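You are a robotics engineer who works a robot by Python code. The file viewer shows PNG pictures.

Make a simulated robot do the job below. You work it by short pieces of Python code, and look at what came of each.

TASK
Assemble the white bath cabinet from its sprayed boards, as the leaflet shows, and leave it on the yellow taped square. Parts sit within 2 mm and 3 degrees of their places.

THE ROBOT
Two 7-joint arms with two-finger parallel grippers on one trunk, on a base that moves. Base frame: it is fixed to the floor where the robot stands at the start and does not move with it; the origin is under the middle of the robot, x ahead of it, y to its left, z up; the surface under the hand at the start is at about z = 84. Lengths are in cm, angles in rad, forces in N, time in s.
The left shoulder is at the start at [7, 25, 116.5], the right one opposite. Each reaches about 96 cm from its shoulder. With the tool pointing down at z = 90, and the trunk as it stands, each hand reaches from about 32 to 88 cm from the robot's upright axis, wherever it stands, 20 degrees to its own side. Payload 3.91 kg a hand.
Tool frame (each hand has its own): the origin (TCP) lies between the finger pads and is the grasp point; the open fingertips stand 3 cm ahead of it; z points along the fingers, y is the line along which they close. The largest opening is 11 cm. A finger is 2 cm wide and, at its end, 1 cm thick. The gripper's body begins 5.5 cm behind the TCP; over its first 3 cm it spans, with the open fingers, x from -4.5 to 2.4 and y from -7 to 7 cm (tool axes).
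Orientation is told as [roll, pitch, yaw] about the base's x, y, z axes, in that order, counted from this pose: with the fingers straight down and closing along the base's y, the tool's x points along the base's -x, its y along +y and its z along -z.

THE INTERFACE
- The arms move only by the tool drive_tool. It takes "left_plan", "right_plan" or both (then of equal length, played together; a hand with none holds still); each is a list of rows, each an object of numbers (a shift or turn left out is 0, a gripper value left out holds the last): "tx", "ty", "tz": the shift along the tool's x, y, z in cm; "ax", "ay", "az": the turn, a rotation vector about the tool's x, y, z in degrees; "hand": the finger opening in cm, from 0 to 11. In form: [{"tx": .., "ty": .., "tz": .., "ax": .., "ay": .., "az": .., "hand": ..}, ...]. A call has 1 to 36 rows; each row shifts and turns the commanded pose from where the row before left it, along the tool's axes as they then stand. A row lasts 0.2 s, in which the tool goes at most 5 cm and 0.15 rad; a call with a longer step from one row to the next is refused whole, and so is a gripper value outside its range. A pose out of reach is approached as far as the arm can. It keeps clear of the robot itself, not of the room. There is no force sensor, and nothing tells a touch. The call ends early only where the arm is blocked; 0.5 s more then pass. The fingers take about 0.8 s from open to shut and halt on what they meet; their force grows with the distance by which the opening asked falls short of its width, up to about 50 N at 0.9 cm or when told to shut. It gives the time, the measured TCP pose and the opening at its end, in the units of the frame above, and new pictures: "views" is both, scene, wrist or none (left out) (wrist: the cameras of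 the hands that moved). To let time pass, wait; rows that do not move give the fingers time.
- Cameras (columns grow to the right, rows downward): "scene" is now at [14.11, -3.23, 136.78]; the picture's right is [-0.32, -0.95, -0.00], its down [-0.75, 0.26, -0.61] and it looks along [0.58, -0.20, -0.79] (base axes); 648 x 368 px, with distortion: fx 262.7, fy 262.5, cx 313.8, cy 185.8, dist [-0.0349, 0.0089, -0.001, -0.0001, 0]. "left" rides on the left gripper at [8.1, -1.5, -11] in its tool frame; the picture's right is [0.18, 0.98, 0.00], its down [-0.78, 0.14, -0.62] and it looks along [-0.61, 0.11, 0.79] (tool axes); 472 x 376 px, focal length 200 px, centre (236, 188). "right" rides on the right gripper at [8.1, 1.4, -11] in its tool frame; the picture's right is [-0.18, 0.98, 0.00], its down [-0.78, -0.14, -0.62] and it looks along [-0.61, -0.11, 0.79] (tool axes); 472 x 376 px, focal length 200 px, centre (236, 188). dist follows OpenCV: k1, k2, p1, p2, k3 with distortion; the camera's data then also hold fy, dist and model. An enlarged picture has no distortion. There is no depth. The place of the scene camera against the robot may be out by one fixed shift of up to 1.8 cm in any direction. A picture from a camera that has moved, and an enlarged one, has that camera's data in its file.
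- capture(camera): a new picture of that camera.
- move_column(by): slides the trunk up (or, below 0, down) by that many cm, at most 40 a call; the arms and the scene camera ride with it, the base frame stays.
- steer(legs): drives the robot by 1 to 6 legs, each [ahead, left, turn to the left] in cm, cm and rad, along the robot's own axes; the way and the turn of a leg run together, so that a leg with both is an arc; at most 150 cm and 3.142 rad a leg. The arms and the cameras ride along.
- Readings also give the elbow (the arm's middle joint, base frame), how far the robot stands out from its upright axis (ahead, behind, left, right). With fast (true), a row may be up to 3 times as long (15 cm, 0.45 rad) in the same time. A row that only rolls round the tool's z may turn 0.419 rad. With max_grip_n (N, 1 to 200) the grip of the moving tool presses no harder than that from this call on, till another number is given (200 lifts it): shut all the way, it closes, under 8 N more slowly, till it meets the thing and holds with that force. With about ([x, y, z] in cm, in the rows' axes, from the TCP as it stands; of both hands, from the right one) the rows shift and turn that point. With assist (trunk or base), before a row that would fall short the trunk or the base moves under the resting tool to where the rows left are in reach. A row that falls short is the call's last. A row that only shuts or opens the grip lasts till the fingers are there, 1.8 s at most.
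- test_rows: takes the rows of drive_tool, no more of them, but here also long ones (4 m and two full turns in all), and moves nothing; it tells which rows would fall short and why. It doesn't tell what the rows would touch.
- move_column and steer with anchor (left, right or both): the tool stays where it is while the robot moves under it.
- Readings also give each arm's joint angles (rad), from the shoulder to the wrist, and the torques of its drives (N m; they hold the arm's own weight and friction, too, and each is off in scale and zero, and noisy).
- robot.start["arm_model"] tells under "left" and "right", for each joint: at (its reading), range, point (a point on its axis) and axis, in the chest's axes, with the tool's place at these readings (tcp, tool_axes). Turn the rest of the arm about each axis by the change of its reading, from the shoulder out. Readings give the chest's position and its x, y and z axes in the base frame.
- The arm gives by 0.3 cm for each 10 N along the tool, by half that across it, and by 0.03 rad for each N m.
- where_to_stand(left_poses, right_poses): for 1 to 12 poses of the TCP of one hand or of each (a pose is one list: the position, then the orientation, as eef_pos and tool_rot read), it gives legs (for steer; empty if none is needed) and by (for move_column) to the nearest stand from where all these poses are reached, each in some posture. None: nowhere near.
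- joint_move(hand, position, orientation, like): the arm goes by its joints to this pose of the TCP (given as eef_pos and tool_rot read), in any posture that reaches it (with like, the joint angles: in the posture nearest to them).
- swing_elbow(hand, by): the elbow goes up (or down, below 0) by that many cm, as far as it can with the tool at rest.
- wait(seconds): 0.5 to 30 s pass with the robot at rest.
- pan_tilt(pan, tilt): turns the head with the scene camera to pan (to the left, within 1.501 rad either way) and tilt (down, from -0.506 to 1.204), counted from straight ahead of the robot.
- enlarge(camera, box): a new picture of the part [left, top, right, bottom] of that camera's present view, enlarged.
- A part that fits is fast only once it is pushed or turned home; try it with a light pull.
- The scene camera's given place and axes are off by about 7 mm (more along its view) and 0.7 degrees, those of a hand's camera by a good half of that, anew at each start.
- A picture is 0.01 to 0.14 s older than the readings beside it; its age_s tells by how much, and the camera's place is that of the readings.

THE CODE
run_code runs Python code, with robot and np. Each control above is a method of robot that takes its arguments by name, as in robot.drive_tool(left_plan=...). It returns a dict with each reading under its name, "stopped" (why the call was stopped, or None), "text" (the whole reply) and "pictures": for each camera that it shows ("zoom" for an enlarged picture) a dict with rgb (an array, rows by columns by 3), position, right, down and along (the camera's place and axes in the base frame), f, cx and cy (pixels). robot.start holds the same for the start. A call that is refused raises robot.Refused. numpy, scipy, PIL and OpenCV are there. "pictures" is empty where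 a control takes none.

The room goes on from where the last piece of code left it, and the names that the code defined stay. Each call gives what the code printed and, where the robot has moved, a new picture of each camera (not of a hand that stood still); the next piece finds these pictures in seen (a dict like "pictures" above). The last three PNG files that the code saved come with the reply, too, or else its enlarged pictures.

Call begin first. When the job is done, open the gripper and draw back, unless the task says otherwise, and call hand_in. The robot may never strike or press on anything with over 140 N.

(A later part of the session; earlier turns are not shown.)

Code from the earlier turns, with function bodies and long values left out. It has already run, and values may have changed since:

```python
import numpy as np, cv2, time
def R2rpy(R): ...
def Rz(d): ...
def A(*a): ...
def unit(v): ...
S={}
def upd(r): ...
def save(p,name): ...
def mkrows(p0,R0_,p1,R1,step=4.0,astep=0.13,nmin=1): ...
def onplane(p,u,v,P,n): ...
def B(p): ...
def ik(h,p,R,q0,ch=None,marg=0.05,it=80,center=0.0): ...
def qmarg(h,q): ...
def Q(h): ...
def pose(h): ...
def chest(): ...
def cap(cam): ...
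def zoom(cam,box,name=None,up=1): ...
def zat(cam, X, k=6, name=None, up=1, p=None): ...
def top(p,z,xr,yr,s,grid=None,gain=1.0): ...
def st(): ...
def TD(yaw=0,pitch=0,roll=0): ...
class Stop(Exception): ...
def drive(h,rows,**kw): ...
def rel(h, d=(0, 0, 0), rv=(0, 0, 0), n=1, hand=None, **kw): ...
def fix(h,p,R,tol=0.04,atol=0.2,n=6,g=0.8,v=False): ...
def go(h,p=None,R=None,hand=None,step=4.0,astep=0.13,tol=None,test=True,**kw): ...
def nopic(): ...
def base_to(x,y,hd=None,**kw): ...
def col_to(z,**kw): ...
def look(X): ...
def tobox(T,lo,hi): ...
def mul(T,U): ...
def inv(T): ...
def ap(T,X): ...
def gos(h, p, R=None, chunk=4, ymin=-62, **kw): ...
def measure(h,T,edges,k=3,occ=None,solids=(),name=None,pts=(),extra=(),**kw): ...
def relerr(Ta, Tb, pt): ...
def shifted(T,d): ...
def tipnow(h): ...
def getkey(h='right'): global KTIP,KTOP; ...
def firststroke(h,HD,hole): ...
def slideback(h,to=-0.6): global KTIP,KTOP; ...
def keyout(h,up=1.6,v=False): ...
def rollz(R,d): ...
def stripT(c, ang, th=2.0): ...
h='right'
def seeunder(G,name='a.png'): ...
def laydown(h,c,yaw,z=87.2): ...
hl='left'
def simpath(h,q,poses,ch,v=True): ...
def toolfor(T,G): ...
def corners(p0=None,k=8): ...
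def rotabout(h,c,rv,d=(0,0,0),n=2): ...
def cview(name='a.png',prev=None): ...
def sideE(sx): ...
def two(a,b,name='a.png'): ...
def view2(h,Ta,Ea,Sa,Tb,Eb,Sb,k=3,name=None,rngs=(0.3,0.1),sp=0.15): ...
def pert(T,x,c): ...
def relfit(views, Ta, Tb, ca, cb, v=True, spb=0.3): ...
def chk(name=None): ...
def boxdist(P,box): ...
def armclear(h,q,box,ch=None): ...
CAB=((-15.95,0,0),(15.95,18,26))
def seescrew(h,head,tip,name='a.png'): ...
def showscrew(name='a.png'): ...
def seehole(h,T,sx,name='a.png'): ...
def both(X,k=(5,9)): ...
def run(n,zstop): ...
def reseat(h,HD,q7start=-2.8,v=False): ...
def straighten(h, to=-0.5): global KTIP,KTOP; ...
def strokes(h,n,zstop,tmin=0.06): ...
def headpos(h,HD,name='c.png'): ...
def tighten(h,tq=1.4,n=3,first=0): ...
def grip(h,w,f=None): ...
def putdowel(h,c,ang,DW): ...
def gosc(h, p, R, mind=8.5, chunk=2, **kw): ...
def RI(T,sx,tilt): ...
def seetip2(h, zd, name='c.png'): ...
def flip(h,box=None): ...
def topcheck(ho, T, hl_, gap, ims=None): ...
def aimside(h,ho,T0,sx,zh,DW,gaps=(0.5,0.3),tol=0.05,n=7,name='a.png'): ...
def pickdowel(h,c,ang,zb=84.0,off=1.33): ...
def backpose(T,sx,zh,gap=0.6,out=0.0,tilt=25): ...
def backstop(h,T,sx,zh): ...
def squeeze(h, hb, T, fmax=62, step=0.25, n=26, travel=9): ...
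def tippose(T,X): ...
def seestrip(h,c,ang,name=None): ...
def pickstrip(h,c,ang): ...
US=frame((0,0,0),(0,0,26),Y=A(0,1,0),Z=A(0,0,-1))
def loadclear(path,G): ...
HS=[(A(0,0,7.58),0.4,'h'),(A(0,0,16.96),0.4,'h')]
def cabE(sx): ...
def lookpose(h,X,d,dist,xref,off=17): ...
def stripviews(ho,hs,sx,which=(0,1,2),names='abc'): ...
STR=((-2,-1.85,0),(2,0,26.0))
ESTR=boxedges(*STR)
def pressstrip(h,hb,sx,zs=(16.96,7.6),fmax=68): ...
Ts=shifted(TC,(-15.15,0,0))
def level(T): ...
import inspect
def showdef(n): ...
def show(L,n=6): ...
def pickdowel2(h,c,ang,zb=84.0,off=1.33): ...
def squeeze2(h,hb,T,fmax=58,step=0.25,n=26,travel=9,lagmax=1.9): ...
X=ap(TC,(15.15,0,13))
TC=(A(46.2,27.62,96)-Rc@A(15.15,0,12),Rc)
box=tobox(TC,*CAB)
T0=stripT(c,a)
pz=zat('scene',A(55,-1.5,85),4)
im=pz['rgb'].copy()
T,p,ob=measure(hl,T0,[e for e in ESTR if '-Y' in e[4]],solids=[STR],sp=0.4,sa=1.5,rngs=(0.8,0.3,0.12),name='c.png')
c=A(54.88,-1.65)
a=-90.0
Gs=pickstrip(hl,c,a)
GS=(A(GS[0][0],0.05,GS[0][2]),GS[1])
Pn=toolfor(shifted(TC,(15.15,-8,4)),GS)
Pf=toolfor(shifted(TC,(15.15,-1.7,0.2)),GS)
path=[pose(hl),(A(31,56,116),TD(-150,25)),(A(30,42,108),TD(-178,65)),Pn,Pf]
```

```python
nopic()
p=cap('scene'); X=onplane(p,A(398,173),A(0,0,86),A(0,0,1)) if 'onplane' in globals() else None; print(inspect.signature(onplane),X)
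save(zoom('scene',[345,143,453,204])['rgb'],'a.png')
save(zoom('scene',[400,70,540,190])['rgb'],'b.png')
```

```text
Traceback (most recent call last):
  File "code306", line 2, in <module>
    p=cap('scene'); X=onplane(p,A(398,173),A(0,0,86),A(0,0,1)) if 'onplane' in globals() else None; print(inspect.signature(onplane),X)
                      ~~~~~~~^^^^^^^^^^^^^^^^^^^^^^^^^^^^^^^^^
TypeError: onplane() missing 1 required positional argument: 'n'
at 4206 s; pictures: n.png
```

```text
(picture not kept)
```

```python
nopic()
p=cap('scene'); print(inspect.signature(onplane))
za=zoom('scene',[345,143,453,204]); save(cv2.resize(za['rgb'],None,fx=1.6,fy=1.6,interpolation=cv2.INTER_CUBIC),'a.png')
save(zoom('scene',[400,70,540,190])['rgb'],'b.png')
save(top(za,84,(50,80),(-20,20),22,grid=5),'c.png')
```

```text
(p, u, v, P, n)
at 4206 s; pictures: a.png, b.png, c.png
```

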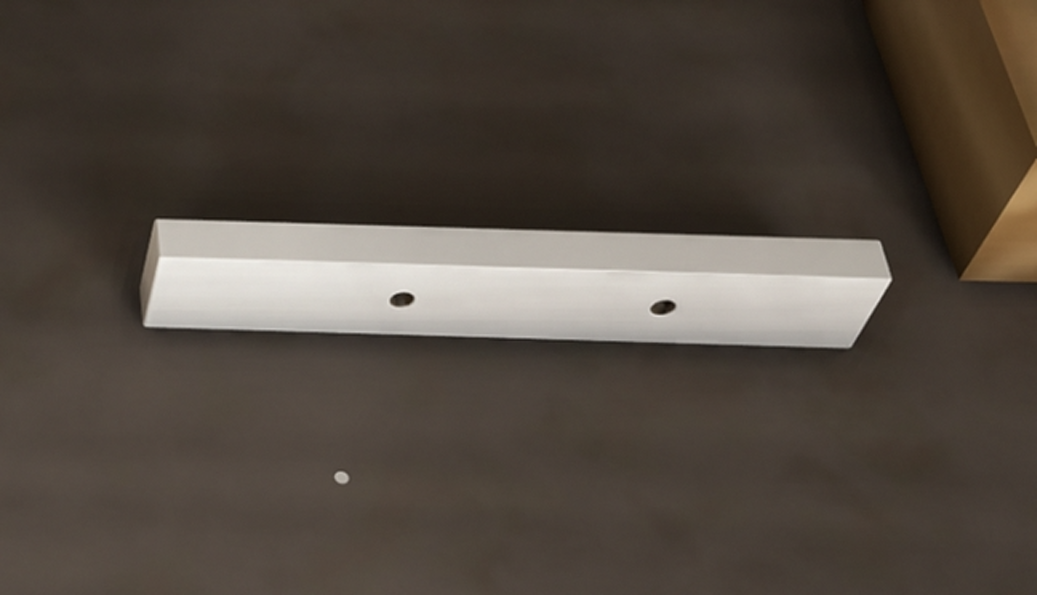

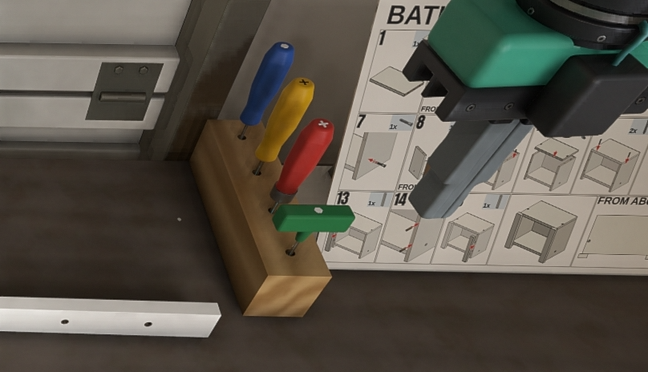

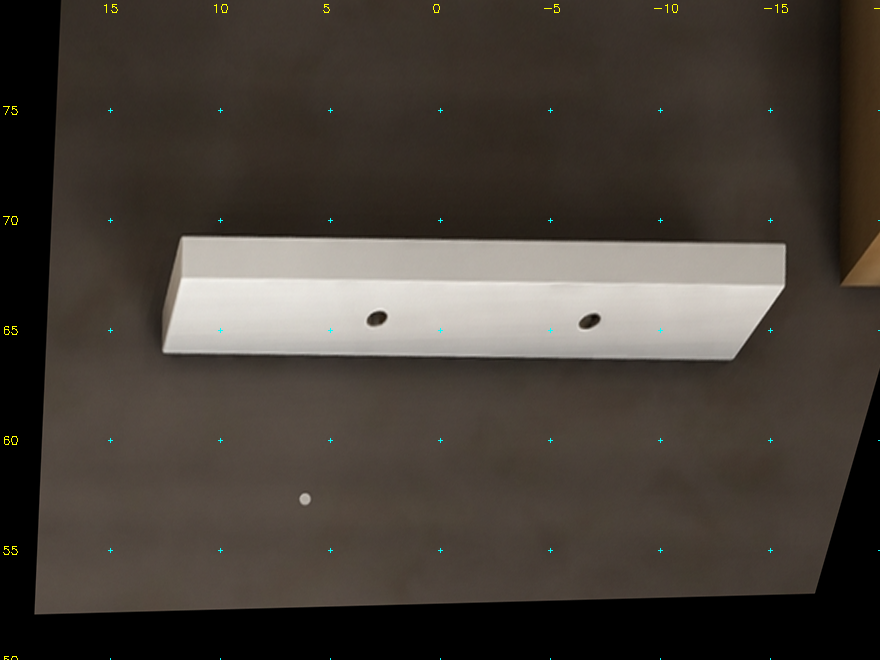

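```python
nopic()
gos(h,A(54,-4,120),TD(230),hand=6); gos(h,A(62,-2,106),TD(270)); st()
Rs=np.column_stack([A(0,0,-1),A(-1,0,0),A(0,1,0)]); Ts0=(A(63.6,-13.2,86),Rs); print(STR)
E_=[e for e in ESTR if '-X' in e[4]]+[e for e in ESTR if e[4]=='+X+Y']
Ts,p,ob=measure(h,Ts0,E_+HS,solids=[STR],sp=0.6,sa=1.5,rngs=(1.0,0.3,0.12),name='a.png'); print(Ts[0].round(2),Ts[1].round(3))
```

```text
left [ 31.4   58.13 120.86] rpy [ -0.1  -0.2 -74. ] open 0.0 q [ 1.68  0.98 -1.56  2.21  1.68 -1.61 -0.28] elb [  9.  88. 138.]
right [ 62.28  -2.19 105.88] rpy [  0.    0.3 -89.6] open 5.99 q [ 1.4   1.04 -1.58  1.52 -1.65  1.39 -0.87] elb [ 33. -25. 132.]
base [-7.9 26.1 12.5] chestz 135.6 t 4210.6
((-2, -1.85, 0), (2, 0, 26.0))
Traceback (most recent call last):
  File "code308", line 5, in <module>
    Ts,p,ob=measure(h,Ts0,E_+HS,solids=[STR],sp=0.6,sa=1.5,rngs=(1.0,0.3,0.12),name='a.png'); print(Ts[0].round(2),Ts[1].round(3))
            ~~~~~~~^^^^^^^^^^^^^^^^^^^^^^^^^^^^^^^^^^^^^^^^^^^^^^^^^^^^^^^^^^^^^^^^^^^^^^^^^
numpy._core._exceptions._UFuncNoLoopError: ufunc 'matmul' did not contain a loop with signature matching types (dtype('float64'), dtype('<U1')) -> None
at 4211 s; pictures: scene, right, n.png
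```

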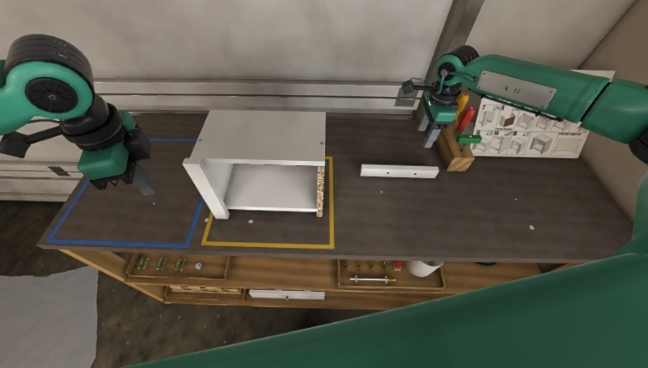

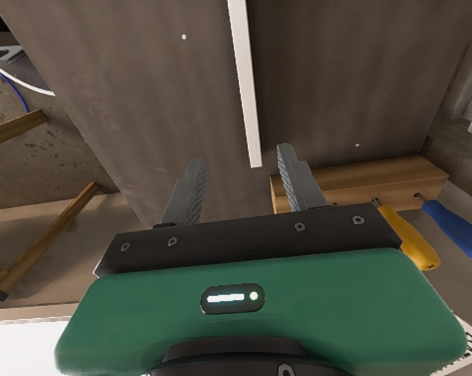

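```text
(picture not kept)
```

```python
nopic()
p=cap(h); save(top(zoom(h,[160,0,360,190]),88,(56,70),(-18,12),25,grid=2),'b.png')
Ts,p,ob=measure(h,Ts0,[e for e in ESTR if '-X' in e[4]],solids=[STR],sp=0.8,sa=1.5,rngs=(1.0,0.3,0.12),name='a.png'); print(Ts[0].round(2),Ts[1].round(3))
```

```text
fit shift [-0.92  1.58  1.25] turn [ 0.33  0.05 -0.83] -X-Z:7/0.001 -X-Y:80/0.003 -X+Y:81/0.001
[ 62.54 -11.59  87.19] [[-0.001 -1.     0.014]
 [ 0.006  0.014  1.   ]
 [-1.     0.001  0.006]]
at 4211 s; pictures: n.png, b.png, a.png
```

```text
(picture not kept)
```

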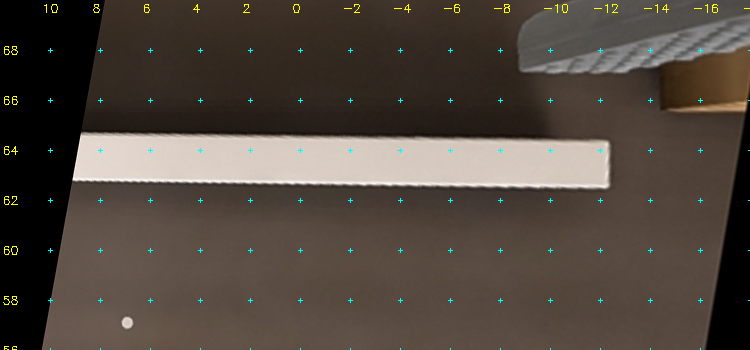

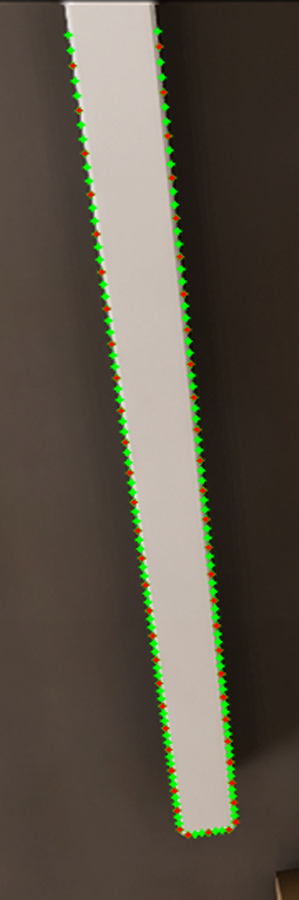

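```python
nopic()
Zs=unit(A(0.0135,1,0)); Xs=A(0,0,-1); Ts=(A(62.55,-12.35,86),np.column_stack([Xs,np.cross(Zs,Xs),Zs]))
def toolin(p,x,z): x=A(x); z=A(z); return (A(p),np.column_stack([x,np.cross(z,x),z]))
HR=toolin((-1.4,-0.95,6.3),(0,0,1),(1,0,0)); HL=toolin((0,-0.95,14),(0,0,1),(0,1,0))
print(mul(Ts,HR)[0].round(2),np.degrees(R2rpy(mul(Ts,HR)[1])).round(1))
ch=chest(); res=[]
def hpose(c,psi,phi):
    f=np.radians(phi); X=A(0,np.cos(f),-np.sin(f)); Y=A(0,-np.sin(f),-np.cos(f)); R=Rz(psi)@np.column_stack([X,Y,np.cross(X,Y)]); return (A(c)-R@A(0,-0.95,13),R)
qr0=Q(h); ql0=Q(hl)
for c in((44,8,106),(42,12,112),(40,18,120),(46,8,112)):
  for psi in(-70,-50,-30,0):
    for phi in(15,30,45):
        T_=hpose(c,psi,phi); qr,er=ik(h,*mul(T_,HR),qr0,ch,center=0.1); ql,el=ik(hl,*mul(T_,HL),ql0,ch,center=0.1)
        if er<0.1 and el<0.1: res.append((min(qmarg(h,qr),qmarg(hl,ql)),c,psi,phi,qr.round(2),ql.round(2),armclear(hl,ql,box,ch)[:2]))
for r in sorted(res,key=lambda r:-r[0])[:16]: print(round(r[0],2),*r[1:6],[float(x) for x in r[6]])
```

```text
[63.58 -6.06 87.4 ] [  0.    0.  -90.8]
0.46 (42, 12, 112) 0 45 [ 1.14  1.27 -1.32  1.98 -1.16  0.89 -2.46] [ 1.29  0.06 -1.54  1.64  1.51 -0.85  1.26] [21.6, 16.3]
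0.44 (40, 18, 120) 0 30 [ 1.12  1.25 -1.2   2.07 -0.99  0.75 -2.45] [ 1.54  0.12 -1.52  1.77  1.64 -1.1   1.41] [29.2, 27.4]
0.43 (40, 18, 120) 0 45 [ 1.32  1.19 -1.31  2.08 -1.24  0.95 -2.16] [ 1.45  0.22 -1.5   1.83  1.64 -0.88  1.32] [28.0, 24.5]
0.33 (46, 8, 112) 0 45 [ 1.12  1.27 -1.27  1.83 -1.07  0.98 -2.61] [ 1.29 -0.07 -1.51  1.42  1.57 -0.87  1.15] [20.8, 15.6]
0.32 (44, 8, 106) 0 45 [ 1.    1.27 -1.29  1.84 -1.1   0.87 -2.68] [ 1.17 -0.06 -1.54  1.44  1.46 -0.83  1.15] [19.3, 10.7]
0.31 (42, 12, 112) -30 30 [ 1.1   1.5  -1.5   2.2  -1.53  0.23 -1.92] [ 1.36 -0.09 -1.51  1.39  1.75 -1.27  0.67] [22.5, 18.5]
0.3 (42, 12, 112) -30 45 [ 1.2   1.44 -1.46  2.21 -1.72  0.61 -1.64] [ 1.25 -0.04 -1.43  1.37  1.88 -1.21  0.53] [20.3, 15.1]
0.23 (42, 12, 112) -30 15 [ 1.12  1.5  -1.67  2.15 -2.4  -0.19 -1.12] [ 1.46 -0.17 -1.59  1.39  1.65 -1.36  0.79] [25.1, 21.3]
0.23 (44, 8, 106) -30 45 [ 1.09  1.45 -1.5   2.07 -1.58  0.48 -1.9 ] [ 1.16 -0.17 -1.44  1.14  1.83 -1.2   0.4 ] [19.1, 9.6]
0.22 (40, 18, 120) 0 15 [ 0.73  1.22 -0.87  2.04 -0.72  0.69 -2.78] [ 1.64  0.01 -1.57  1.68  1.67 -1.31  1.45] [31.6, 29.4]
0.21 (46, 8, 112) -30 45 [ 1.2   1.46 -1.44  2.07 -1.48  0.62 -1.91] [ 1.26 -0.19 -1.41  1.11  1.9  -1.26  0.42] [20.4, 15.0]
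0.2 (42, 12, 112) 0 15 [ 0.17  0.95 -0.22  1.86 -0.99  1.06 -2.8 ] [ 1.47 -0.15 -1.61  1.48  1.51 -1.29  1.4 ] [25.3, 21.8]
0.2 (42, 12, 112) 0 30 [ 0.87  1.29 -1.12  1.93 -0.85  0.78 -2.8 ] [ 1.38 -0.03 -1.56  1.58  1.49 -1.07  1.36] [23.1, 19.5]
0.19 (40, 18, 120) -30 45 [ 1.37  1.34 -1.39  2.33 -1.77  0.82 -1.35] [ 1.36  0.12 -1.38  1.58  1.99 -1.24  0.63] [24.2, 22.1]
0.18 (44, 8, 106) -30 30 [ 0.75  1.48 -1.27  2.04 -0.86  0.21 -2.7 ] [ 1.26 -0.22 -1.53  1.17  1.68 -1.25  0.56] [20.3, 13.1]
0.17 (42, 12, 112) -50 15 [-0.45  0.96  0.12  2.34 -2.43  0.38 -1.36] [ 1.47 -0.2  -1.6   1.31  1.71 -1.44  0.4 ] [25.4, 21.2]
at 4211 s; pictures: n.png
```

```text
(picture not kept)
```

```python
nopic()
Pp,Rp=mul(Ts,HR)
go(h,Pp+A(0,0,7),Rp,hand=4.4,step=3); go(h,Pp+A(0,0,0.6),Rp,step=1.5); fix(h,Pp,Rp,tol=0.08,atol=0.4)
drive(h,[dict(hand=2.6),dict()]); w=grip(h,0); GR=mul(inv(cap(h)['tool']),Ts); print(w,GR[0].round(2))
rel(h,(0,0,1),n=3); rel(h,(0,0,1.2),n=3); p1=cap(h); upd(robot.wait(seconds=2)); p2=cap(h); print(S['right_opening'])
save(np.hstack([p1['rgb'],p2['rgb']]),'a.png'); save(zat('scene',A(63,0,88),4)['rgb'],'b.png')
TH=hpose((43,10,110),-10,42); path=[pose(h),(A(56,-4,104),Rp),mul(TH,HR)]; simpath(h,Q(h),path,chest()); loadclear(path,GR)
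```

```text
1.85 [-6.4  -1.09  1.48]
1.86
[ 56.  -4. 104.] [ 1.25  1.16 -1.49  1.7  -1.73  1.37 -0.78] marg 0.64 err 0.00
[ 49.4   7.8 110.9] [ 0.73  1.32 -0.96  1.99 -1.24  0.79 -2.4 ] marg 0.52 err 0.00
load clear 8.2 lowest 86.1
at 4223 s; pictures: scene, right, n.png, a.png, b.png
```

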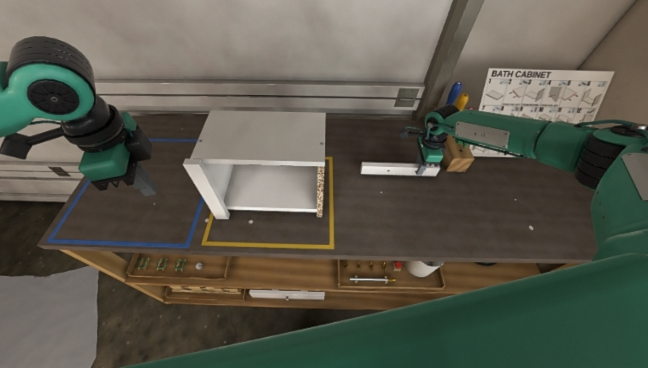

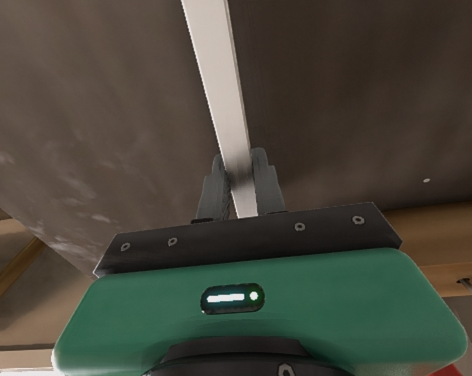

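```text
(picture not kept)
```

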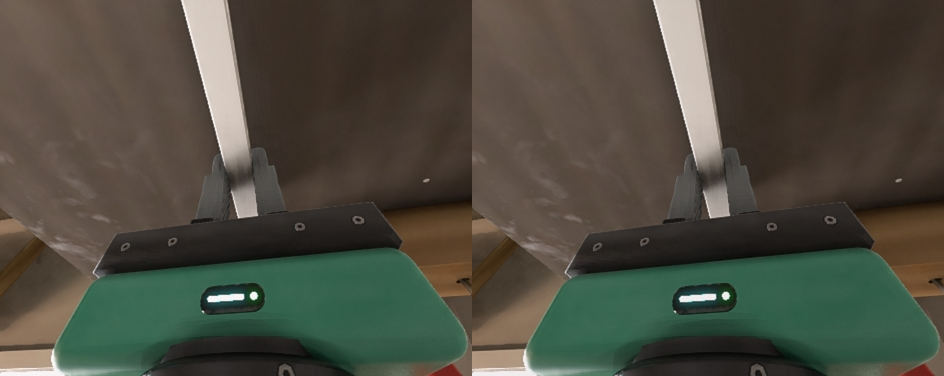

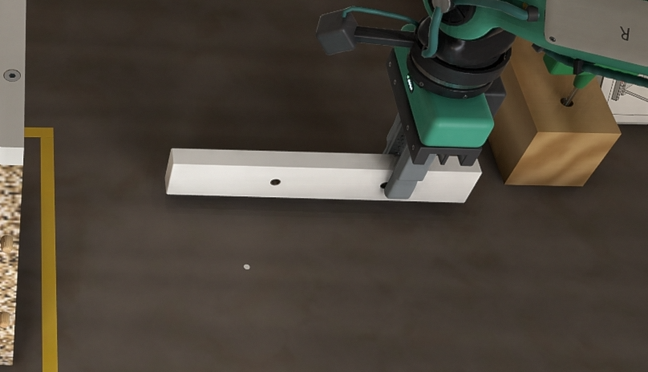

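```python
nopic()
def carry(h,P,R,w,step=1.6,astep=0.07,chunk=4):
    p0,R0_=pose(h); rows=mkrows(p0,R0_,A(P),R,step,astep)
    t=robot.test_rows(**{h+'_plan':mkrows(p0,R0_,A(P),R,4,0.13)[:36]})['text']
    if not t.startswith('every row'): print(t); raise Stop('reach')
    for i in range(0,len(rows),chunk):
        drive(h,rows[i:i+chunk])
        if abs(S[h+'_opening']-w)>0.15: print('opening',S[h+'_opening']); raise Stop('grip changed')
        c=armclear(h,Q(h),tobox(TC,*CAB))
        if min(c[0]-2,c[1])<8: print(c); raise Stop('clear')
carry(h,A(57,-4,98),Rp,1.85); carry(h,*mul(TH,HR),1.85); st()
look(A(43,10,108)); save(zat('scene',A(43,10,110),2)['rgb'],'b.png')
```

```text
left [ 31.26  58.12 120.88] rpy [ -0.2  -0.2 -74. ] open 0.0 q [ 1.67  0.98 -1.57  2.21  1.66 -1.6  -0.28] elb [  9.  89. 138.]
right [ 49.4    7.88 110.81] rpy [48.  -0.4 -9.8] open 1.86 q [ 1.13  1.36 -1.42  2.   -1.16  0.68 -2.45] elb [ 22. -32. 132.]
base [-7.9 26.1 12.5] chestz 136.32 t 4232.7
at 4234 s; pictures: scene, right, n.png, b.png
```

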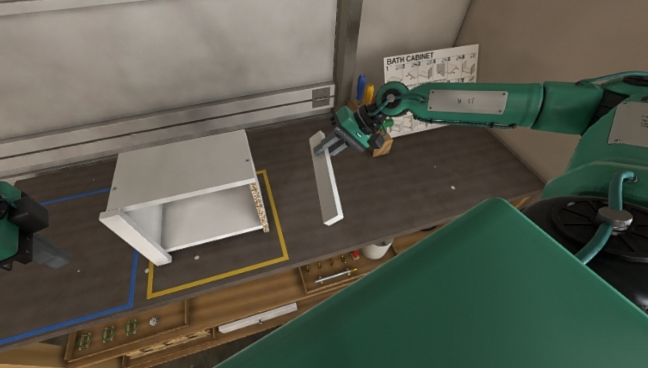

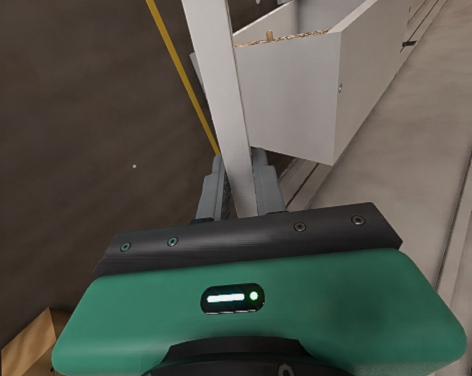

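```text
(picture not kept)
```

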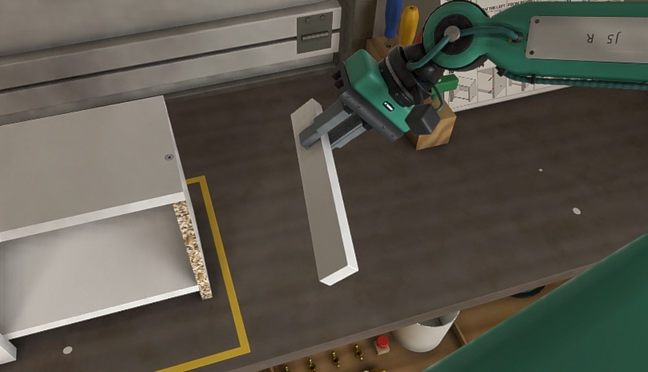

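```python
nopic()
Tc_=mul(cap(h)['tool'],GR); Pl,Rl=mul(Tc_,HL); preL=Pl-Rl[:,2]*13; print(Pl.round(1),preL.round(1))
path=[pose(hl),(A(38,38,130),TD(-35)),(preL,Rl),(Pl,Rl)]; simpath(hl,Q(hl),path,chest())
gosc(hl,A(38,38,130),TD(-35),hand=7); gosc(hl,preL,Rl); st()
Tc_=mul(cap(h)['tool'],GR)
Tm,p,ob=measure(hl,Tc_,[e for e in ESTR if '-Y' in e[4]],solids=[STR],sp=0.3,sa=1.0,rngs=(0.6,0.3,0.12),name='a.png'); print(relerr(Tc_,Tm,(0,-1,14)))
```

```text
[ 42.1  10.1 109.8] [ 43.6  18.7 119.5]
[ 38.  38. 130.] [ 1.94  0.38 -1.65  1.88  1.92 -1.53  0.65] marg 0.34 err 0.00
[ 43.6  18.7 119.5] [ 1.32  0.14 -1.34  1.6   1.71 -1.15  0.97] marg 0.52 err 0.00
[ 42.1  10.1 109.8] [ 1.15 -0.04 -1.41  1.46  1.52 -1.06  0.96] marg 0.36 err 0.00
left [ 43.6   19.13 119.34] rpy [-41.6  -0.5  -9.9] open 7.0 q [ 1.42  0.18 -1.45  1.64  1.81 -1.04  0.96] elb [ 30.  66. 130.]
right [ 49.5    7.78 110.85] rpy [48.  -0.3 -9.8] open 1.86 q [ 1.14  1.36 -1.43  2.   -1.16  0.68 -2.44] elb [ 22. -33. 132.]
base [-7.9 26.1 12.5] chestz 136.15 t 4243.2
fit shift [0.03 0.24 0.36] turn [ 0.14  0.49 -1.56] -X-Y:16/0.022 +X-Y:11/0.024
(array([ 0.032, -0.588,  0.023]), array([ 1.42,  0.83, -0.04]))
at 4243 s; pictures: scene, left, n.png, a.png
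```

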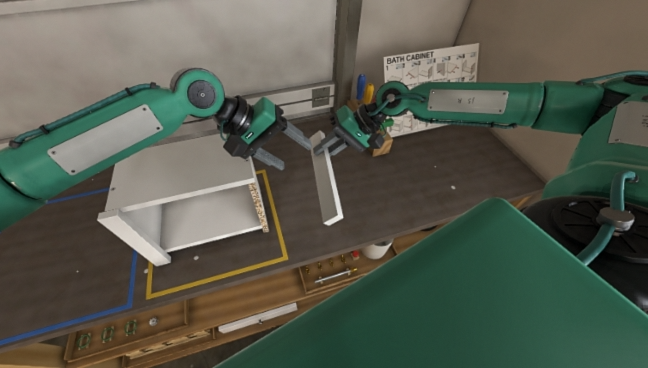

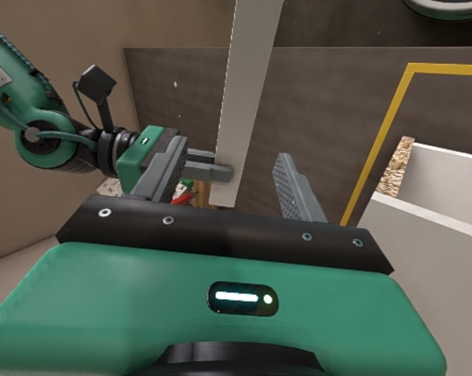

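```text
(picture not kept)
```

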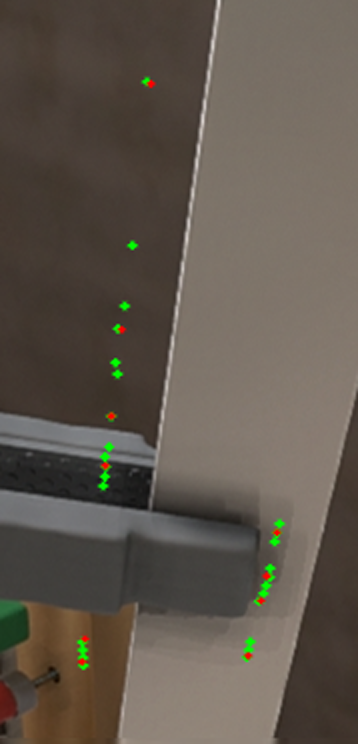

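```python
nopic()
p3=cap(h); save(np.hstack([cv2.resize(q_['rgb'][0:230,150:310],None,fx=2.5,fy=2.5,interpolation=cv2.INTER_CUBIC) for q_ in(p1,p2,p3)]),'b.png')
Tm,p,ob=measure(hl,shifted(Tc_,(1.2,0,0)),[e for e in ESTR if '-Y' in e[4]],solids=[STR],sp=0.5,sa=2.0,rngs=(0.8,0.3,0.12),name='a.png'); print(relerr(Tc_,Tm,(0,-1,14)),relerr(Tc_,Tm,(0,-1,6.3)))
save(zat(hl,pose(h)[0],3)['rgb'],'c.png')
```

```text
fit shift [0.01 0.05 0.38] turn [ 0.01 -0.49  0.18] -X-Y:68/0.002 +X-Y:88/0.002
(array([ 0.991, -0.319, -0.005]), array([-0.48,  0.19, -0.09])) (array([ 0.966, -0.384, -0.004]), array([-0.48,  0.19, -0.09]))
at 4243 s; pictures: b.png, a.png, c.png
```

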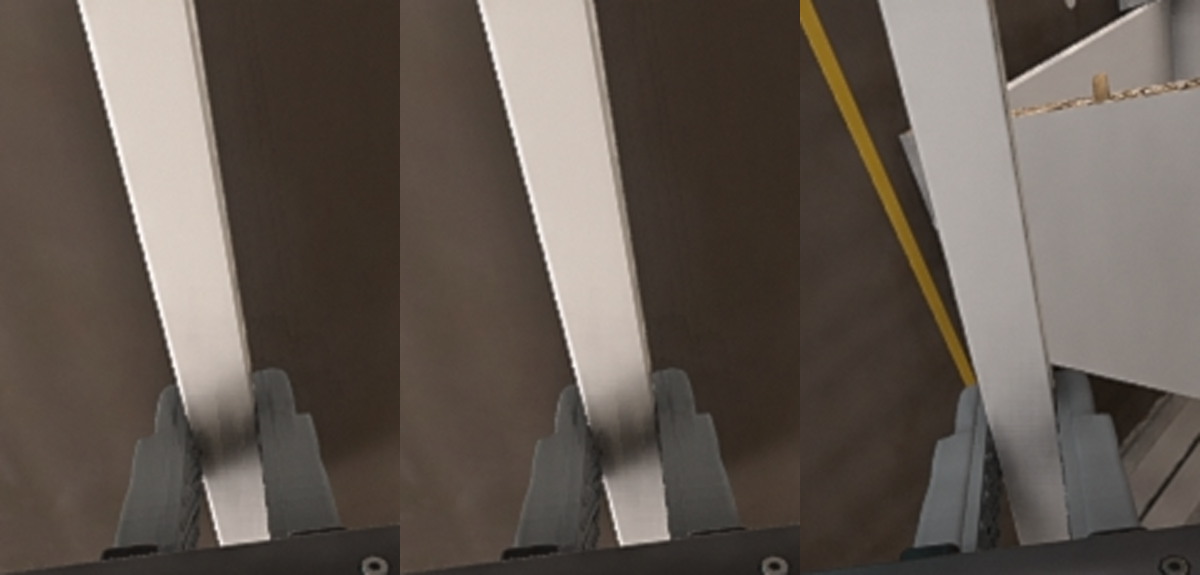

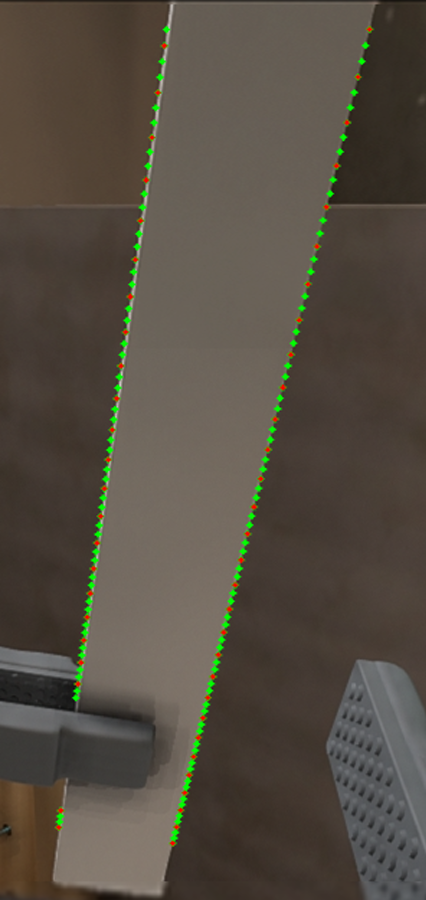

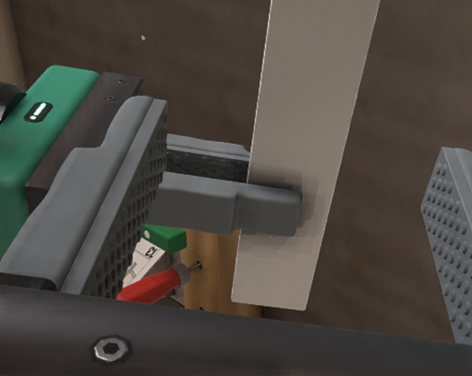

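```python
nopic()
Tm=(Tm[0]+Tm[1]@A(0,0.15,0),Tm[1]); Pl,Rl=mul(Tm,HL)
go(hl,Pl-Rl[:,2]*6,Rl,step=2)
Tm2,p,ob=measure(hl,Tm,[e for e in ESTR if '-Y' in e[4]],solids=[STR],sp=0.3,sa=0.7,rngs=(0.5,0.15)); print(relerr(Tm,Tm2,(0,-1,14)))
Tm=(Tm2[0]+Tm2[1]@A(0,0.1,0),Tm2[1]); Pl,Rl=mul(Tm,HL)
go(hl,Pl,Rl,step=1.2); print(fix(hl,Pl,Rl,tol=0.08,atol=0.4,n=3)); st()
save(zat('scene',Pl,4)['rgb'],'b.png'); save(zat(h,Pl,2)['rgb'],'c.png'); save(zat(hl,Pl,2)['rgb'],'a.png')
```

```text
fit shift [-0.01 -0.03  0.1 ] turn [ 0.    0.   -0.03] -X-Y:57/0.001 +X-Y:60/0.001
(array([-0.09, -0.05,  0.  ]), array([ 0.02,  0.02, -0.  ]))
(array([0.00017803, 0.05304613, 0.04176767]), array([-0.230869  , -0.38673121, -0.06719081]))
left [ 42.3   10.85 109.23] rpy [-41.7  -1.3  -9.9] open 7.0 q [ 1.31 -0.   -1.59  1.5   1.67 -0.89  0.96] elb [ 31.  58. 126.]
right [ 49.37   7.76 110.91] rpy [48.  -0.4 -9.8] open 1.86 q [ 1.14  1.36 -1.43  2.01 -1.16  0.68 -2.44] elb [ 22. -33. 132.]
base [-7.9 26.1 12.5] chestz 136.06 t 4247.4
at 4247 s; pictures: scene, left, b.png, c.png, a.png
```

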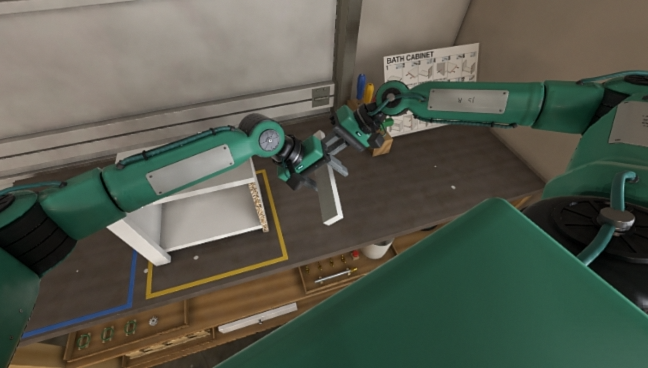

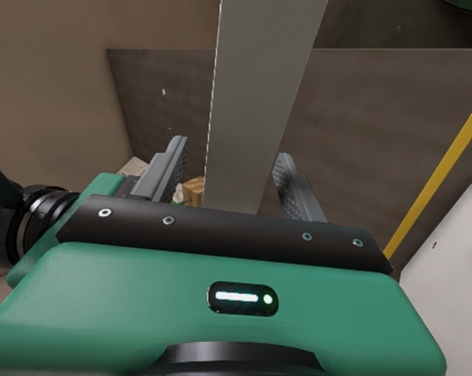

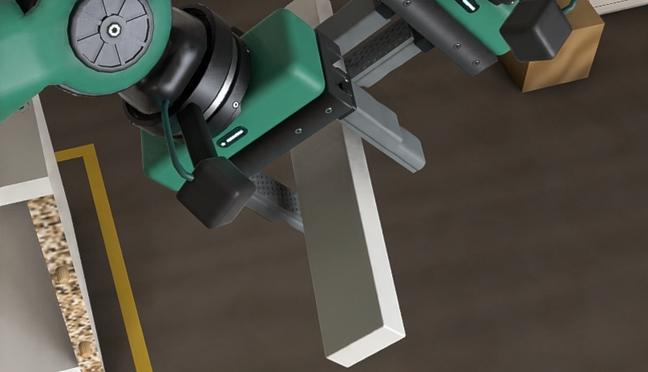

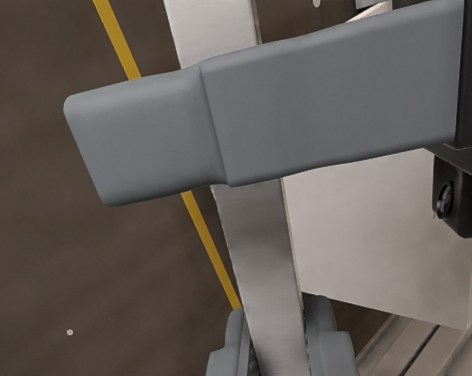

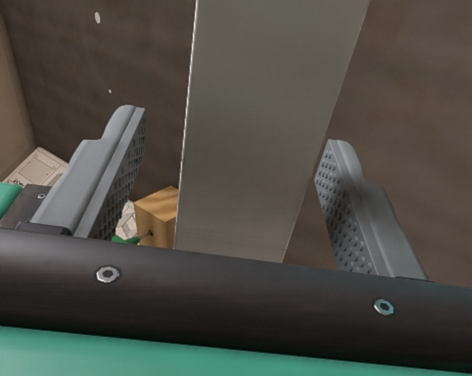

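```python
nopic()
drive(hl,[dict(hand=5.2),dict(),dict(hand=4.4),dict(),dict()]); w=grip(hl,0); print('left',w,'right',S['right_opening'])
if not 3.6<w<4.1: raise Stop('left grip')
a1=cap(hl); drive(h,[dict(hand=2.4),dict(),dict()]); upd(robot.wait(seconds=1.5)); a2=cap(hl); print(S['left_opening'])
save(np.hstack([a1['rgb'],a2['rgb']]),'a.png'); save(zat(h,Pl,2)['rgb'],'c.png')
```

```text
left 3.93 right 1.86
3.93
at 4253 s; pictures: scene, right, left, n.png, a.png, c.png
```

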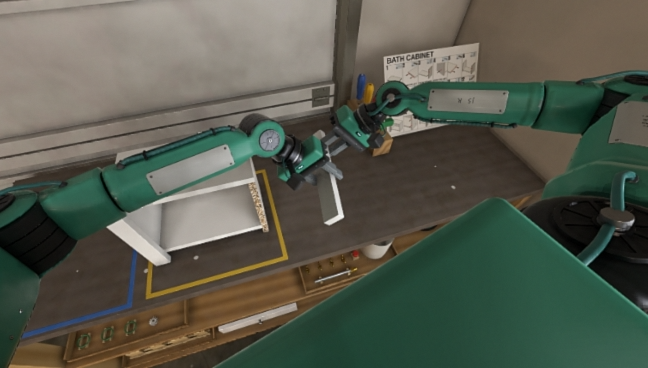

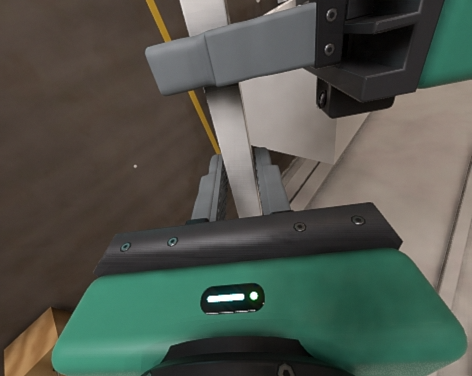

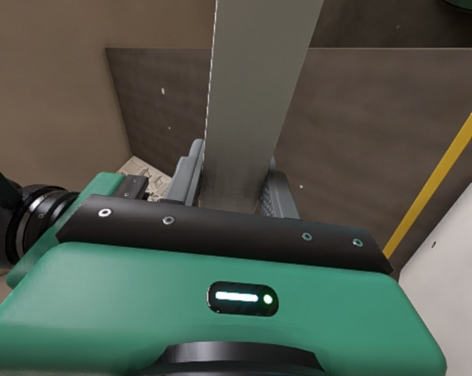

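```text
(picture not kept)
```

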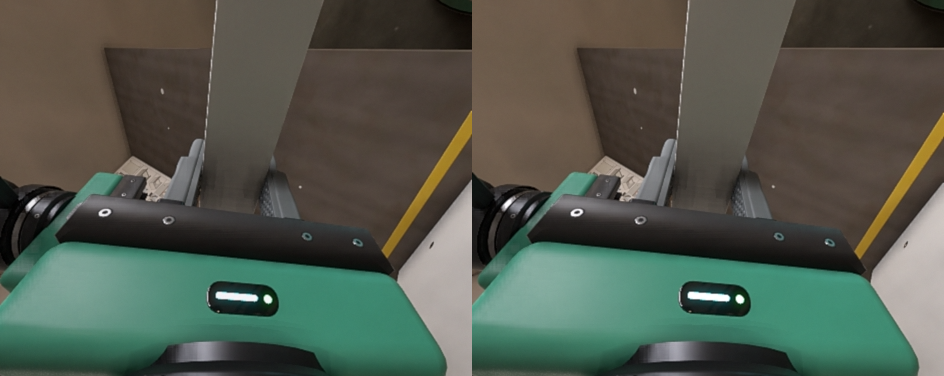

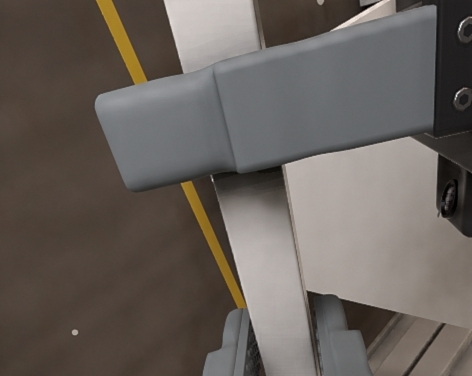

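```python
nopic()
drive(h,[dict(hand=3.6),dict()]); Rr=pose(h)[1]; rel(h,-Rr[:,2]*4,n=4); rel(h,-Rr[:,2]*9,n=4)
GS=inv(HL); Tsn=mul(cap(hl)['tool'],GS)
Tm3,p,ob=measure(h,Tsn,[e for e in ESTR if '-X' in e[4]],solids=[STR],sp=0.5,sa=1.0,rngs=(0.9,0.3,0.12),name='a.png'); print(relerr(Tsn,Tm3,(0,-1,14)))
gos(h,A(50,-10,122),TD(270,0,-20) if False else None) if False else None
Pn=toolfor(shifted(TC,(15.15,-8,3)),GS); Pf=toolfor(shifted(TC,(15.15,-1.7,0.2)),GS); print(Pn[0].round(1),Pf[0].round(1))
path=[pose(hl),(A(42,12,114),TD(-70)),(A(42,10,112),TD(-140,20)),(A(41,12,106),TD(-175,60)),(A(38.5,18,102),Pn[1]),Pn,Pf]
simpath(hl,Q(hl),path,chest()); loadclear(path[:-1],GS); st()
```

```text
fit shift [-0.14  0.06 -0.09] turn [-0.23  0.27 -0.26] -X-Z:7/0.001 -X+Y:54/0.010
(array([0.088, 0.006, 0.142]), array([0.34, 0.04, 0.27]))
[ 37.3  27.7 101. ] [43.6 27.6 98.2]
[ 42.  12. 114.] [ 1.57 -0.27 -1.65  1.34  1.59 -1.49  0.16] marg 0.13 err 0.00
[ 42.  10. 112.] [ 1.49 -0.35 -1.69  1.31  1.29 -1.72 -0.88] marg 0.05 err 8.14
[ 41.  12. 106.] [ 1.06 -0.25 -1.76  1.63  0.04 -1.76 -1.44] marg 0.05 err 9.18
[ 38.5  18.  102. ] [ 0.34  0.   -1.42  1.67 -1.18 -1.24 -1.72] marg 0.21 err 0.00
[ 37.3  27.7 101. ] [ 0.23  0.22 -1.29  1.86 -1.22 -1.09 -1.72] marg 0.48 err 0.00
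[43.6 27.6 98.2] [ 0.3   0.16 -1.24  1.67 -1.2  -1.01 -1.62] marg 0.56 err 0.00
load clear 5.1 lowest 87.0
left [ 42.28  10.82 109.46] rpy [-41.5  -1.3  -9.8] open 3.96 q [ 1.31 -0.   -1.59  1.49  1.67 -0.89  0.97] elb [ 31.  58. 125.]
right [ 47.65  -1.64 119.53] rpy [ 48.   -0.1 -10.2] open 3.56 q [ 1.2   1.6  -1.3   2.02 -0.92  0.92 -2.6 ] elb [ 14. -36. 136.]
base [-7.9 26.1 12.5] chestz 136.13 t 4256.1
at 4256 s; pictures: scene, right, n.png, a.png
```

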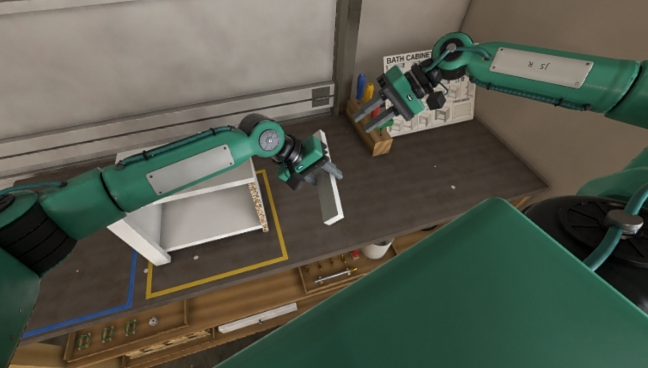

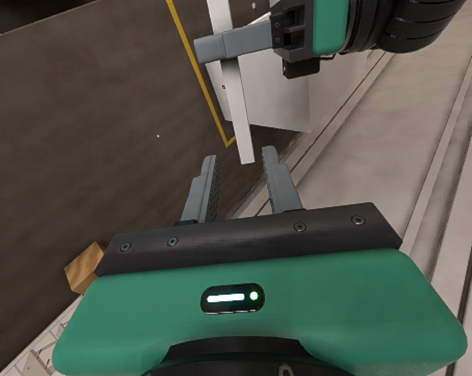

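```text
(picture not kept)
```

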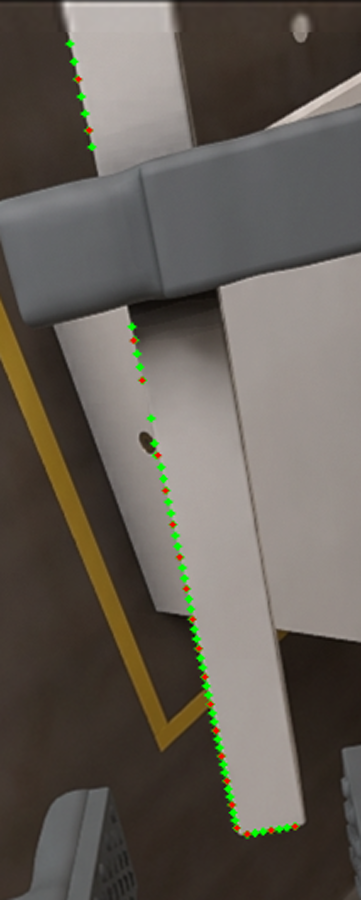

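```python
nopic()
gos(h,A(50,-10,122),TD(270)); gos(h,A(46,-10,122),TD(190),hand=0)
for mid in ([(A(42,20,124),TD(-45)),(A(40,32,126),TD(-90)),(A(38,32,124),TD(-145,25)),(A(36,29,116),TD(-175,60)),(A(36.5,27.7,108),Pn[1])],
            [(A(42,18,120),TD(-45)),(A(40,24,120),TD(-85,10)),(A(38,24,117),TD(-135,35,-15)),(A(37,24,110),TD(-170,65)),(A(36.5,25,104),Pn[1])]):
    path=[pose(hl)]+mid+[Pn]; simpath(hl,Q(hl),path,chest()); loadclear(path,GS); print()
```

```text
[ 42.  20. 124.] [ 1.78 -0.07 -1.63  1.52  1.79 -1.51  0.57] marg 0.33 err 0.00
[ 40.  32. 126.] [ 1.85  0.23 -1.65  1.79  1.83 -1.5  -0.26] marg 0.37 err 0.00
[ 38.  32. 124.] [ 2.    0.12 -1.82  1.98  1.54 -1.49 -0.92] marg 0.50 err 0.00
[ 36.  29. 116.] [ 1.8  -0.05 -2.06  2.23  0.6  -1.71 -0.83] marg 0.28 err 0.00
[ 36.5  27.7 108. ] [ 0.55  0.25 -1.56  2.02 -0.98 -1.43 -1.75] marg 0.09 err 0.00
[ 37.3  27.7 101. ] [ 0.32  0.24 -1.38  1.85 -1.18 -1.18 -1.67] marg 0.58 err 0.00
load clear 6.9 lowest 87.0

[ 42.  18. 120.] [ 1.7  -0.12 -1.65  1.49  1.71 -1.49  0.59] marg 0.28 err 0.00
[ 40.  24. 120.] [ 1.8  -0.06 -1.74  1.61  1.78 -1.56 -0.08] marg 0.29 err 0.00
[ 38.  24. 117.] [ 1.89 -0.3  -1.94  1.61  1.66 -1.74 -0.69] marg 0.10 err 0.00
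[ 37.  24. 110.] [ 1.55 -0.19 -2.09  2.01  0.45 -1.88 -0.85] marg 0.10 err 0.00
[ 36.5  25.  104. ] [ 1.51 -0.35 -2.52  1.89  0.07 -1.96 -0.62] marg 0.05 err 2.62
[ 37.3  27.7 101. ] [ 0.52  0.26 -1.6   1.85 -1.06 -1.38 -1.58] marg 0.39 err 0.00
load clear 6.6 lowest 87.0
at 4264 s; pictures: scene, right, n.png
```

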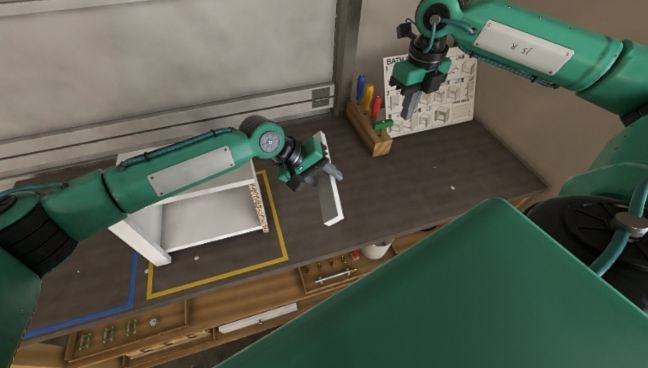

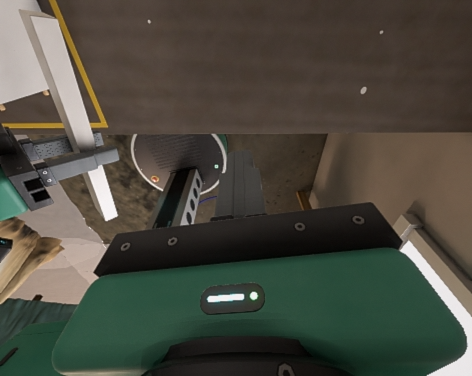

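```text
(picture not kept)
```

```python
nopic()
mid=[(A(42,20,124),TD(-45)),(A(40,34,126),TD(-90)),(A(38,38,123),TD(-145,25)),(A(36,35,113),TD(-175,60)),(A(36.5,29,105),Pn[1])]
path=[pose(hl)]+mid+[Pn]; simpath(hl,Q(hl),path,chest(),v=True); m,_=loadclear(path,GS)
if m<5: raise Stop('near')
for P_,R_ in mid+[Pn]: carry(hl,P_,R_,3.94,step=2.0,astep=0.08)
st(); look(ap(TC,(15,0,12)))
```

```text
[ 42.  20. 124.] [ 1.78 -0.07 -1.63  1.52  1.79 -1.51  0.57] marg 0.33 err 0.00
[ 40.  34. 126.] [ 1.85  0.28 -1.66  1.81  1.83 -1.5  -0.28] marg 0.38 err 0.00
[ 38.  38. 123.] [ 1.97  0.27 -1.84  2.08  1.47 -1.49 -0.97] marg 0.43 err 0.00
[ 36.  35. 113.] [ 1.62  0.17 -2.08  2.31  0.36 -1.75 -0.97] marg 0.21 err 0.00
[ 36.5  29.  105. ] [ 0.41  0.28 -1.45  1.98 -1.08 -1.29 -1.73] marg 0.17 err 0.00
[ 37.3  27.7 101. ] [ 0.27  0.23 -1.34  1.85 -1.2  -1.14 -1.69] marg 0.60 err 0.00
load clear 6.9 lowest 87.0
left [ 37.21  27.76 100.97] rpy [-78.3  89.7 100.8] open 3.96 q [ 1.17  0.   -2.28  1.87 -0.49 -1.91 -1.07] elb [ 29.  58. 119.]
right [ 46.26  -9.92 121.85] rpy [   0.     0.  -169.9] open 0.0 q [ 1.2   1.47 -1.03  2.04 -1.53  1.74  0.61] elb [ 19. -34. 135.]
base [-7.9 26.1 12.5] chestz 135.8 t 4284.7
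at 4286 s; pictures: scene, left, n.png
```

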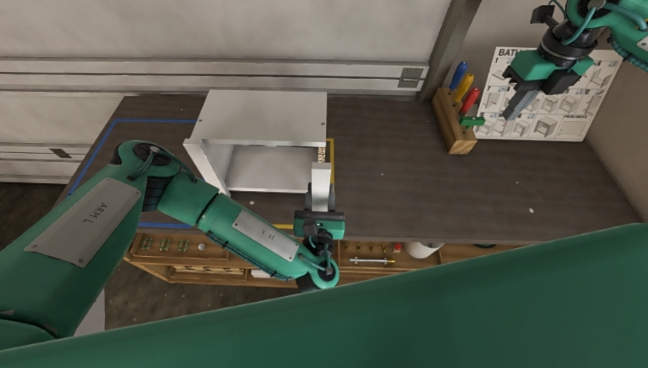

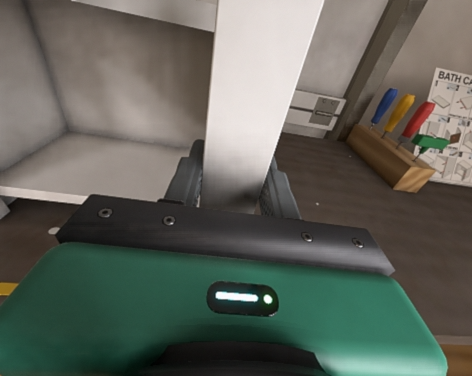

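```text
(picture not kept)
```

```python
nopic()
upd(robot.swing_elbow(hand='left',by=-9.0)); print(Q(hl).round(2),B(S['left_elbow']).round(0))
carry(hl,*toolfor(shifted(TC,(15.15,-4,0.8)),GS),3.94,step=1.5); Pf=toolfor(shifted(TC,(15.15,-2.2,0.4)),GS); carry(hl,*Pf,3.94,step=1.0); print(fix(hl,*Pf,tol=0.08,atol=0.3,n=3))
gos(h,A(44,0,114),RI(TC,1,55))
T1,T2,views=stripviews(h,hl,1,which=(0,1)); st()
```

```text
[ 0.89  0.18 -1.98  1.87 -0.8  -1.69 -1.36] [ 21.  64. 111.]
(array([ 0.02556055, -0.01299293,  0.05      ]), array([-0.12320937,  0.10241679,  0.21691248]))
0 (array([-0.098, -2.154,  0.173]), array([ 0.32, -0.06, -0.35]))
1 (array([-0.084, -2.081,  0.128]), array([-0.24,  0.25, -0.24]))
sd [0.011 0.005 0.008 0.034 0.066 0.145] bad: 0b+X-Y:0.017 1bh:0.056 1bh:0.045
(array([-0.151, -2.151,  0.189]), array([ 0.33, -0.4 , -0.36]))
left [43.07 27.68 98.46] rpy [  55.3   90.  -125.3] open 3.96 q [ 0.91  0.15 -1.95  1.7  -0.75 -1.57 -1.27] elb [ 22.  63. 111.]
right [ 50.33  13.28 102.23] rpy [ -76.2   -5.4 -160.1] open 0.0 q [ 0.85  0.99 -1.28  1.46 -0.48  1.18 -0.2 ] elb [ 29. -24. 121.]
base [-7.9 26.1 12.5] chestz 135.82 t 4296.5
at 4296 s; pictures: scene, right, left, n.png, a.png, b.png
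```

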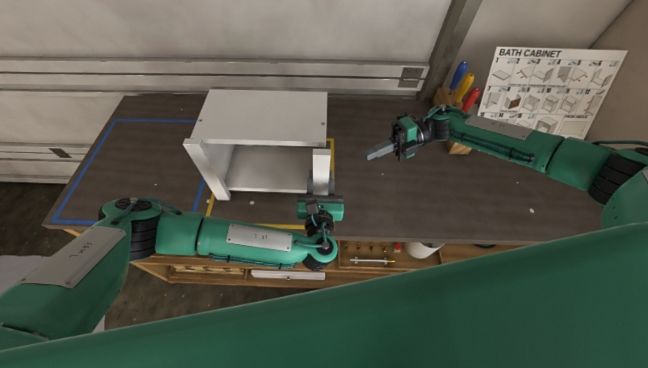

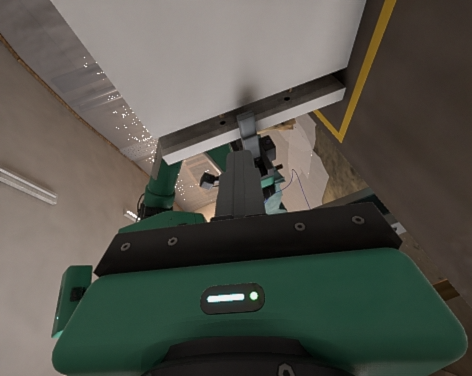

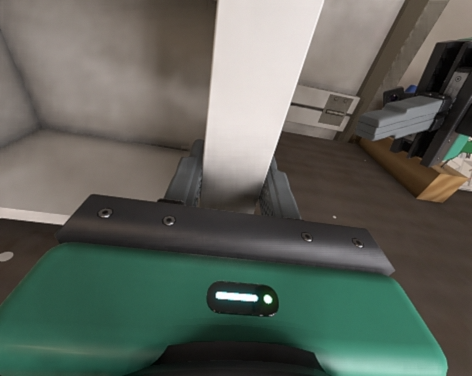

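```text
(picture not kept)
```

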